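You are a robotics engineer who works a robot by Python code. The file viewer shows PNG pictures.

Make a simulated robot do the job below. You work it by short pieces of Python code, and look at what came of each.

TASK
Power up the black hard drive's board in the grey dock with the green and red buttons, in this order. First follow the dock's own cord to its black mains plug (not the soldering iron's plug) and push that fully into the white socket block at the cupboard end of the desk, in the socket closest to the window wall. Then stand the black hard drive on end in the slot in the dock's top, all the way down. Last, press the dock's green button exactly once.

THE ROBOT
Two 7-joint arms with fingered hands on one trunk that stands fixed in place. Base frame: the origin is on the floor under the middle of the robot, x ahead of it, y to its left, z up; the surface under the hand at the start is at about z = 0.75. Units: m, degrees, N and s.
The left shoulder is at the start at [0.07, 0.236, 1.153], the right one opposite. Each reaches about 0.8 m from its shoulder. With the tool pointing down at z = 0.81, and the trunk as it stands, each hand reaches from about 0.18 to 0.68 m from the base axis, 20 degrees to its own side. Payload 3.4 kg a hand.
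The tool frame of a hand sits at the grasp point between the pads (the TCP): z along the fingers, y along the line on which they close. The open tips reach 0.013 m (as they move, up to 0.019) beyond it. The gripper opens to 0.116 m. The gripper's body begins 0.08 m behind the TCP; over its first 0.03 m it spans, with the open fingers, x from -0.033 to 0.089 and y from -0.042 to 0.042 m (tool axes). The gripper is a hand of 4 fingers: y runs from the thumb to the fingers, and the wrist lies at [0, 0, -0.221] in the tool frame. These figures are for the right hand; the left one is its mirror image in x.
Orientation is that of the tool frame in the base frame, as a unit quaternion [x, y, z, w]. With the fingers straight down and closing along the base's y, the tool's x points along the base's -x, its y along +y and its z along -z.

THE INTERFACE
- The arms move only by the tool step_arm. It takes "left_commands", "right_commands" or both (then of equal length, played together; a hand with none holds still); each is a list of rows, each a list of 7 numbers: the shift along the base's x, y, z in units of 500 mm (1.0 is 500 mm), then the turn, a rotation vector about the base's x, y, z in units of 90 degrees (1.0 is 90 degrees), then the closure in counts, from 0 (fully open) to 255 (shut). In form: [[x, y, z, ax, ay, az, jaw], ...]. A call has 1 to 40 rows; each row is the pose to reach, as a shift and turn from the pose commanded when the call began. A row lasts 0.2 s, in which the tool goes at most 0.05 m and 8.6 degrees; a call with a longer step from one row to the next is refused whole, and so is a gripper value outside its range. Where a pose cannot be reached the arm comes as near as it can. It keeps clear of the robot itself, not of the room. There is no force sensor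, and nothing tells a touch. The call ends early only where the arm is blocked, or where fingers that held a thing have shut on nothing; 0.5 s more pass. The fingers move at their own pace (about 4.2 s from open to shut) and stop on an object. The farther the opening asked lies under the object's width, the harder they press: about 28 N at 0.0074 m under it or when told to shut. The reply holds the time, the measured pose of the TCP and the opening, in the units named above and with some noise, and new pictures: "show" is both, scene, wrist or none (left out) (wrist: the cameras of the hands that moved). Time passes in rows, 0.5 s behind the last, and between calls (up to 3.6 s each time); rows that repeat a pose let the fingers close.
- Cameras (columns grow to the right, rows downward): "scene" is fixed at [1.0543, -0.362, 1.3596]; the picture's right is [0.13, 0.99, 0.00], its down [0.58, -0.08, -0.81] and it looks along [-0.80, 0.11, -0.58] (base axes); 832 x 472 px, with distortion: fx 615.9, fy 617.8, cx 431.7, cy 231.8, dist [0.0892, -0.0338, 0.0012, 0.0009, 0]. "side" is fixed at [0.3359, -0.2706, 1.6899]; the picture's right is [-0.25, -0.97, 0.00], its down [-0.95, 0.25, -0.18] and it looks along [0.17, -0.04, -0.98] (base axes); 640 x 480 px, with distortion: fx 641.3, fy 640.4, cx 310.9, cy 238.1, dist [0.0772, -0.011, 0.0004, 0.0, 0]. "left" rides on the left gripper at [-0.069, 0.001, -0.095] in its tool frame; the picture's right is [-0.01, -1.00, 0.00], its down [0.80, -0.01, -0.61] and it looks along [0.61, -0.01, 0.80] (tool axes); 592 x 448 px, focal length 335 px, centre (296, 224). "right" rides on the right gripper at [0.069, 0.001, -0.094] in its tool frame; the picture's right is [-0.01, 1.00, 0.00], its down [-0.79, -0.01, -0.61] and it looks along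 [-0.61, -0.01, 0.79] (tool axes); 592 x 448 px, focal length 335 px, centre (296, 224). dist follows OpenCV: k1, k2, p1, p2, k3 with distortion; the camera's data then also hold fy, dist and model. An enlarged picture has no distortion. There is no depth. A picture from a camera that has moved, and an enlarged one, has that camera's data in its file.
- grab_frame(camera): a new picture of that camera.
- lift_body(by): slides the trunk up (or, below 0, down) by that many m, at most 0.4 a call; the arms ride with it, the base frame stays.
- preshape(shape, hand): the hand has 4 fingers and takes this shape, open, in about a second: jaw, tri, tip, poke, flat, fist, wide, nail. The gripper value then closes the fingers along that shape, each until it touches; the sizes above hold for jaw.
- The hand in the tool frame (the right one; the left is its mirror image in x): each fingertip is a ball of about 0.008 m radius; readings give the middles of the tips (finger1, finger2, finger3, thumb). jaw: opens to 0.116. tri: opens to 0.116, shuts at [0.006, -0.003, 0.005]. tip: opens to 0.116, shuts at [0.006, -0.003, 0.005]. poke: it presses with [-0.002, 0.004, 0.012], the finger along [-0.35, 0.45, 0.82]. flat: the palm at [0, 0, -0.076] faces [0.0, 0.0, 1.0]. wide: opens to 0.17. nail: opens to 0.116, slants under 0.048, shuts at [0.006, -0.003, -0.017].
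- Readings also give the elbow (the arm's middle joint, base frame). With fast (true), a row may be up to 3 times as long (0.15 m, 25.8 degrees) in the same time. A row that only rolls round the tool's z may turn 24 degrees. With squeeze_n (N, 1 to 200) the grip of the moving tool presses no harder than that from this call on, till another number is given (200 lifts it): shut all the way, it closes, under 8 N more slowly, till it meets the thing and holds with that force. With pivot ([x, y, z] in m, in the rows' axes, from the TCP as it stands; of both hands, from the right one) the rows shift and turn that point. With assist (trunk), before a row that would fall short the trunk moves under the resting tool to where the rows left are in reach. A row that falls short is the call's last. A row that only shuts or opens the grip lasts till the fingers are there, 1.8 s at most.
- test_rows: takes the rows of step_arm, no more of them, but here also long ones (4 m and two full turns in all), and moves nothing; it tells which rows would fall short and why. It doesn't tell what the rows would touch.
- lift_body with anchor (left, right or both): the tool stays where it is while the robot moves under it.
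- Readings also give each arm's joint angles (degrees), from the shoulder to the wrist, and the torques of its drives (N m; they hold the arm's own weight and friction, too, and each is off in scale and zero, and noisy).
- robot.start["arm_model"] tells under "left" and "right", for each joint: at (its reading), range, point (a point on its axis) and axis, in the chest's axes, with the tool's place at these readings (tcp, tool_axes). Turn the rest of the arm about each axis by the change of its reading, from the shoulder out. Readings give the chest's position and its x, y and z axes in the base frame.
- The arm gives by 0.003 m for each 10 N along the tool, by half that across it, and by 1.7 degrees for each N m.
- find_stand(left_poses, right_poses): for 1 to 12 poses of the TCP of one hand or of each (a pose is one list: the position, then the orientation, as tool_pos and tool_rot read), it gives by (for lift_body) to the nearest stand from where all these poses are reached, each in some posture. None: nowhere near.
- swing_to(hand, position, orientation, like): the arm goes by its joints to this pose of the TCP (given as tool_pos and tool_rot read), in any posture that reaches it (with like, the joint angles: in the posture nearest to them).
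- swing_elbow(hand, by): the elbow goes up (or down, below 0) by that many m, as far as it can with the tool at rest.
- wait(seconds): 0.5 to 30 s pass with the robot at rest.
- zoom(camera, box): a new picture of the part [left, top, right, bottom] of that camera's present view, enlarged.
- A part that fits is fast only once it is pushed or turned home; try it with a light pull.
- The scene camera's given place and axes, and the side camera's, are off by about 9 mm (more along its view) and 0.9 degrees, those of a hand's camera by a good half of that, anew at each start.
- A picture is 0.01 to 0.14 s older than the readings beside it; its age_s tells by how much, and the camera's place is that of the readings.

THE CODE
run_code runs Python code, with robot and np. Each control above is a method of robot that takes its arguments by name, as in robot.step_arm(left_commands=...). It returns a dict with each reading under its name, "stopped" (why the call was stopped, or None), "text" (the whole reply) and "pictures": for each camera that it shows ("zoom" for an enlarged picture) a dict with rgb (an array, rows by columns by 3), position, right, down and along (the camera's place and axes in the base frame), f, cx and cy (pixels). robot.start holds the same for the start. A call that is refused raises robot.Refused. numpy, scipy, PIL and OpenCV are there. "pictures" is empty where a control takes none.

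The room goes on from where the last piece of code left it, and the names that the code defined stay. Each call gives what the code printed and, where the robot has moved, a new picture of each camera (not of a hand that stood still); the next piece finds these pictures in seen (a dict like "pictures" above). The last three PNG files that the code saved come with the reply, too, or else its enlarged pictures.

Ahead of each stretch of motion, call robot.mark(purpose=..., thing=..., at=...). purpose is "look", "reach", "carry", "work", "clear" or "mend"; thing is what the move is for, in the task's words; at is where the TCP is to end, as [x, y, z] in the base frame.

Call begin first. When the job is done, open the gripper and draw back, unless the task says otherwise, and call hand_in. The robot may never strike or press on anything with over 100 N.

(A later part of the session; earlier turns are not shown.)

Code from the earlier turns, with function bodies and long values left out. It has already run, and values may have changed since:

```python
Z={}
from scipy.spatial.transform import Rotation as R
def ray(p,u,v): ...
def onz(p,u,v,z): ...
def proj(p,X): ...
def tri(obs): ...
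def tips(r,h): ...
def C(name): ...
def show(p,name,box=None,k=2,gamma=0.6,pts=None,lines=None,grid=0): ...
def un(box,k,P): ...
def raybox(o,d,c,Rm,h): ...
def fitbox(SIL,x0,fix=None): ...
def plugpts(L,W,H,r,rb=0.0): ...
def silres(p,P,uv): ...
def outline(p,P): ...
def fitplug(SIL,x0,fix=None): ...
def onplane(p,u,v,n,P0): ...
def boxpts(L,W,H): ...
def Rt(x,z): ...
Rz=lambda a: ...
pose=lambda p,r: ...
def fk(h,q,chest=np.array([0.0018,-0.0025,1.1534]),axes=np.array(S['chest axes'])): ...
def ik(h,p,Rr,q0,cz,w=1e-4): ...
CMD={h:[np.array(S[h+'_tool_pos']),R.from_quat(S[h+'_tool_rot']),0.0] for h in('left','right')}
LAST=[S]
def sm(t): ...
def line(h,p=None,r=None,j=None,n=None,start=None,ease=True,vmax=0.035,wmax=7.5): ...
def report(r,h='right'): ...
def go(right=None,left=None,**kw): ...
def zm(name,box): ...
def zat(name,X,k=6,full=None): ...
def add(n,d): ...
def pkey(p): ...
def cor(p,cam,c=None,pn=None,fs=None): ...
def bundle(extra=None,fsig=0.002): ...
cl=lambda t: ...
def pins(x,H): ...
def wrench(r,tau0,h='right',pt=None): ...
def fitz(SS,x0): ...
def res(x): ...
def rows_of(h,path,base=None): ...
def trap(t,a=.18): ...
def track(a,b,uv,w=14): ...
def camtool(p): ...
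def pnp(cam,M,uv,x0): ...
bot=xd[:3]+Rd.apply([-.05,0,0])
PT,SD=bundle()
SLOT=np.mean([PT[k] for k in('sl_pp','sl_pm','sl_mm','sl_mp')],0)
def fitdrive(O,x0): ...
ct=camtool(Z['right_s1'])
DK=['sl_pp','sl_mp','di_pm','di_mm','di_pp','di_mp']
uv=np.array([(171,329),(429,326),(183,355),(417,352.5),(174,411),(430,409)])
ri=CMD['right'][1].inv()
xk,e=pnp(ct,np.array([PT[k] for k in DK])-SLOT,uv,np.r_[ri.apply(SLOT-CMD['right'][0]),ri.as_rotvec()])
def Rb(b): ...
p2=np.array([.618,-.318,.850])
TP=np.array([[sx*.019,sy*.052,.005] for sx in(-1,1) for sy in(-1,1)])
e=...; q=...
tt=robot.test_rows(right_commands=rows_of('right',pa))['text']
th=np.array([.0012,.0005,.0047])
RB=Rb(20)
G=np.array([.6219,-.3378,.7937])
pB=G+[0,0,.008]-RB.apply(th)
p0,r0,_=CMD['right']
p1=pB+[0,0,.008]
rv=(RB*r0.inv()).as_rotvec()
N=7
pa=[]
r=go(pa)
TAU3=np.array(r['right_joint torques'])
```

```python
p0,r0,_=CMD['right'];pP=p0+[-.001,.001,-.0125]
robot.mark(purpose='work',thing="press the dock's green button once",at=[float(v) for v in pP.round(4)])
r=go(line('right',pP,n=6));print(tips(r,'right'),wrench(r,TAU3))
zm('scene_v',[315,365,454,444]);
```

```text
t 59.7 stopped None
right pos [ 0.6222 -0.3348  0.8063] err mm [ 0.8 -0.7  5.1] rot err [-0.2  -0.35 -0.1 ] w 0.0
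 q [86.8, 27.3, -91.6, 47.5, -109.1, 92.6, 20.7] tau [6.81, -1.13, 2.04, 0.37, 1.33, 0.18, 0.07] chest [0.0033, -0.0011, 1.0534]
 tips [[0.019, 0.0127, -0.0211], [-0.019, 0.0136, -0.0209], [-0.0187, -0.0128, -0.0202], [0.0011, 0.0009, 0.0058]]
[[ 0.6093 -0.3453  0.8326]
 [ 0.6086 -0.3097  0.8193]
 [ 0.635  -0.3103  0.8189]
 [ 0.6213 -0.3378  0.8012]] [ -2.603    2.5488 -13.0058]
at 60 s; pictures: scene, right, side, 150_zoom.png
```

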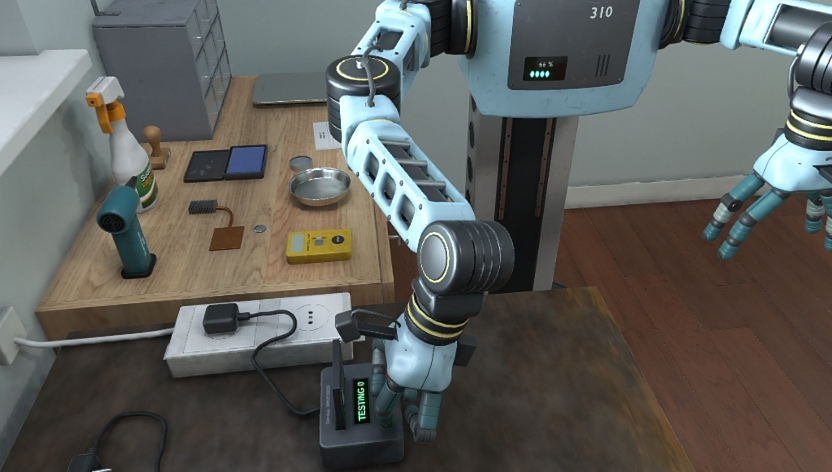

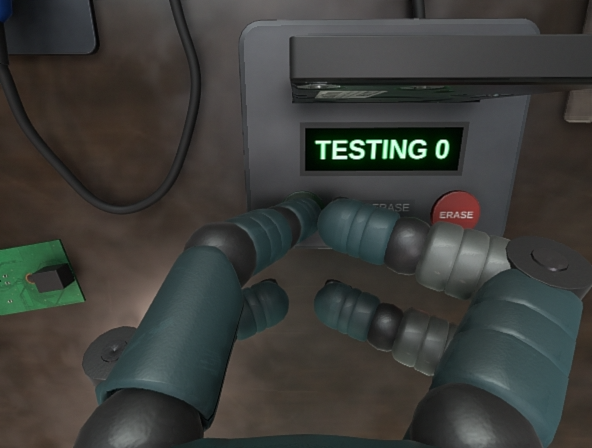

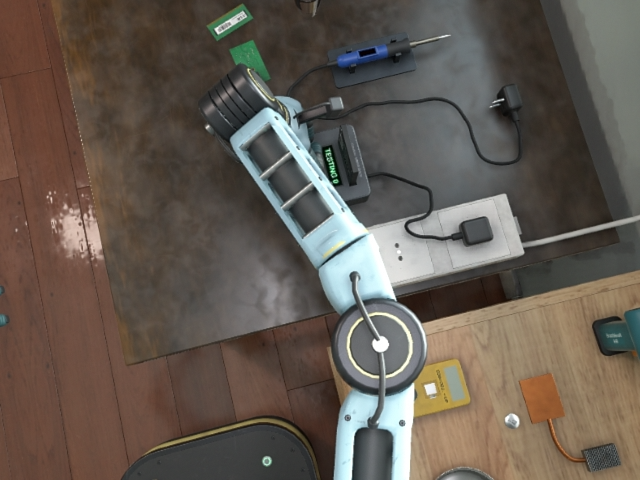

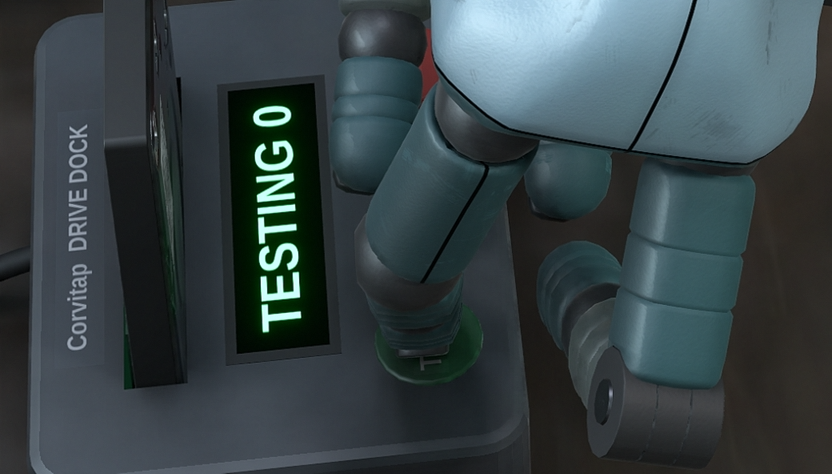

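```python
p0,r0,_=CMD['right'];p1=np.array([.575,-.265,.895]);N=10;pa=[]
robot.mark(purpose='clear',thing="the dock's green button",at=[float(v) for v in p1])
rv=(Rb(8)*r0.inv()).as_rotvec()
for i in range(1,N+1):
    t=i/N;s=sm(cl((t-.3)/.7));pa.append([p0+(p1-p0)*np.array([s,s,sm(t)]),R.from_rotvec(rv*s)*r0,0])
tt=robot.test_rows(right_commands=rows_of('right',pa))['text'];print(tt)
if tt.startswith('every'):
    r=go(pa);r=robot.preshape(shape='jaw',hand='right');report(r)
    zm('scene_w',[150,270,430,472]);zm('side_w',[280,90,540,285]);zm('scene_w2',[155,270,294,349])
    print(track(Z['scene_l'],Z['scene_w2'],[(320,213),(480,203),(310,378),(480,362)]))
```

```text
every row is in reach
right fingertips at the last pose, as now bent (base frame): [[0.562, -0.281, 0.918], [0.562, -0.243, 0.913], [0.587, -0.243, 0.913], [0.574, -0.268, 0.889]]
t 62.2 stopped None
right pos [ 0.5749 -0.2651  0.8942] err mm [-0.1 -0.1 -0.8] rot err [0.05 0.01 0.08] w 0.0
 q [92.7, 36.6, -82.7, 70.1, -97.9, 103.3, 32.2] tau [12.8, 0.26, 5.48, 0.1, -0.04, 0.13, 0.01] chest [0.0037, 0.0001, 1.0526]
 tips [[0.019, 0.0127, -0.0211], [-0.019, 0.0136, -0.0209], [-0.0187, -0.0128, -0.0202], [0.0012, 0.0014, 0.0064]]
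t 63.1 stopped None
right pos [ 0.5748 -0.2653  0.8941] err mm [-0.2 -0.3 -0.9] rot err [-0.03  0.09  0.08] w 0.1151
 q [92.7, 36.5, -82.7, 70.0, -97.9, 103.3, 32.1] tau [13.12, -0.05, 5.27, 0.27, -0.15, 0.04, 0.03] chest [0.0037, 0.0001, 1.0526]
 tips [[0.0195, 0.0645, 0.0046], [-0.0192, 0.0642, 0.0053], [-0.0188, -0.0651, 0.0052], [0.0165, -0.0651, 0.0047]]
[[0.     0.     0.9941]
 [0.     0.     0.9987]
 [0.     0.     0.9995]
 [0.     0.     0.9973]]
at 63 s; pictures: scene, right, side, 155_zoom.png, 156_zoom.png, 157_zoom.png
```

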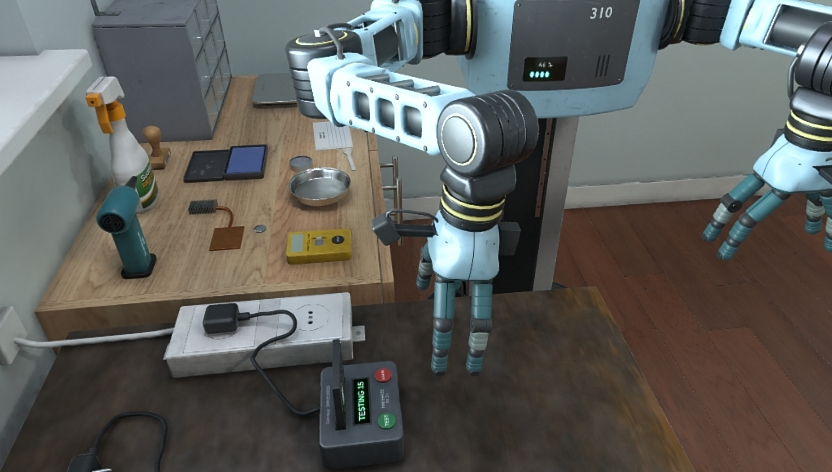

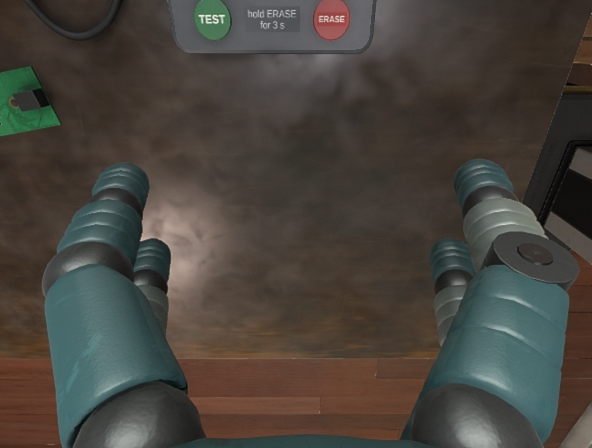

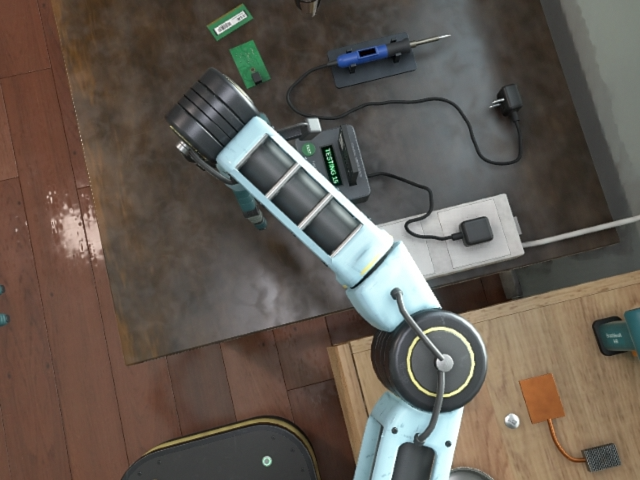

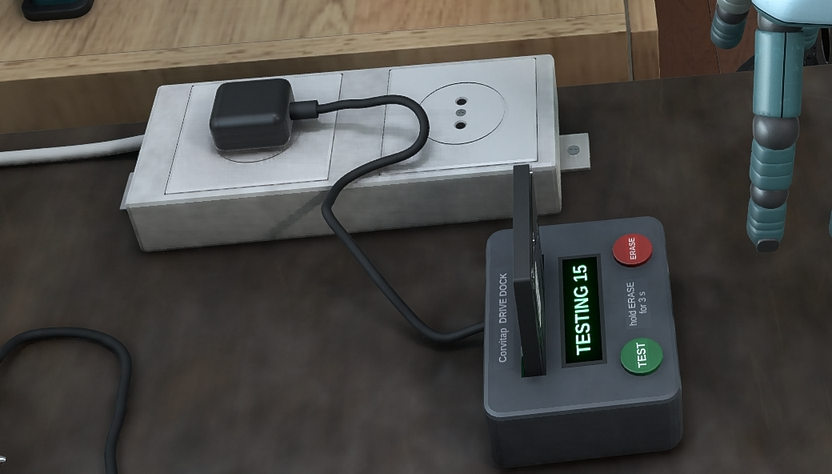

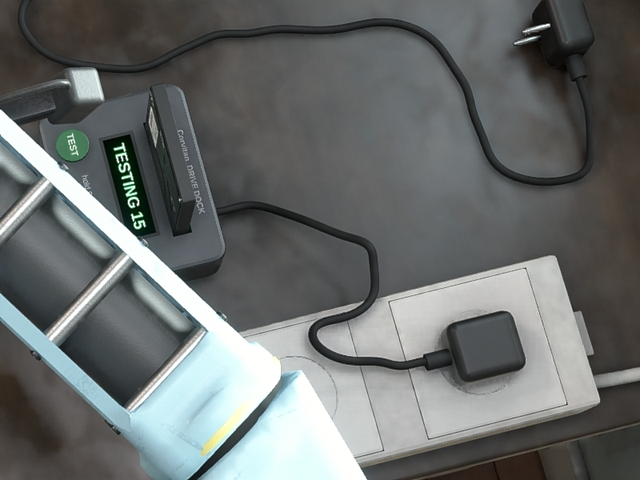

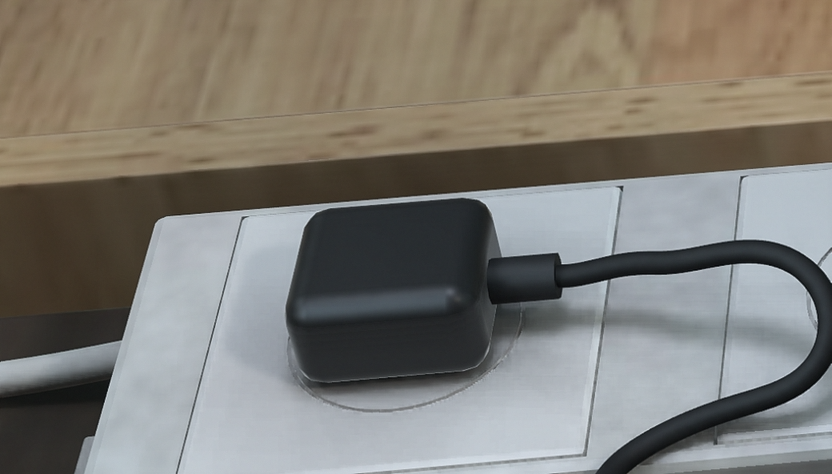

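Request:
hand_in()

```text
Handed in.
```

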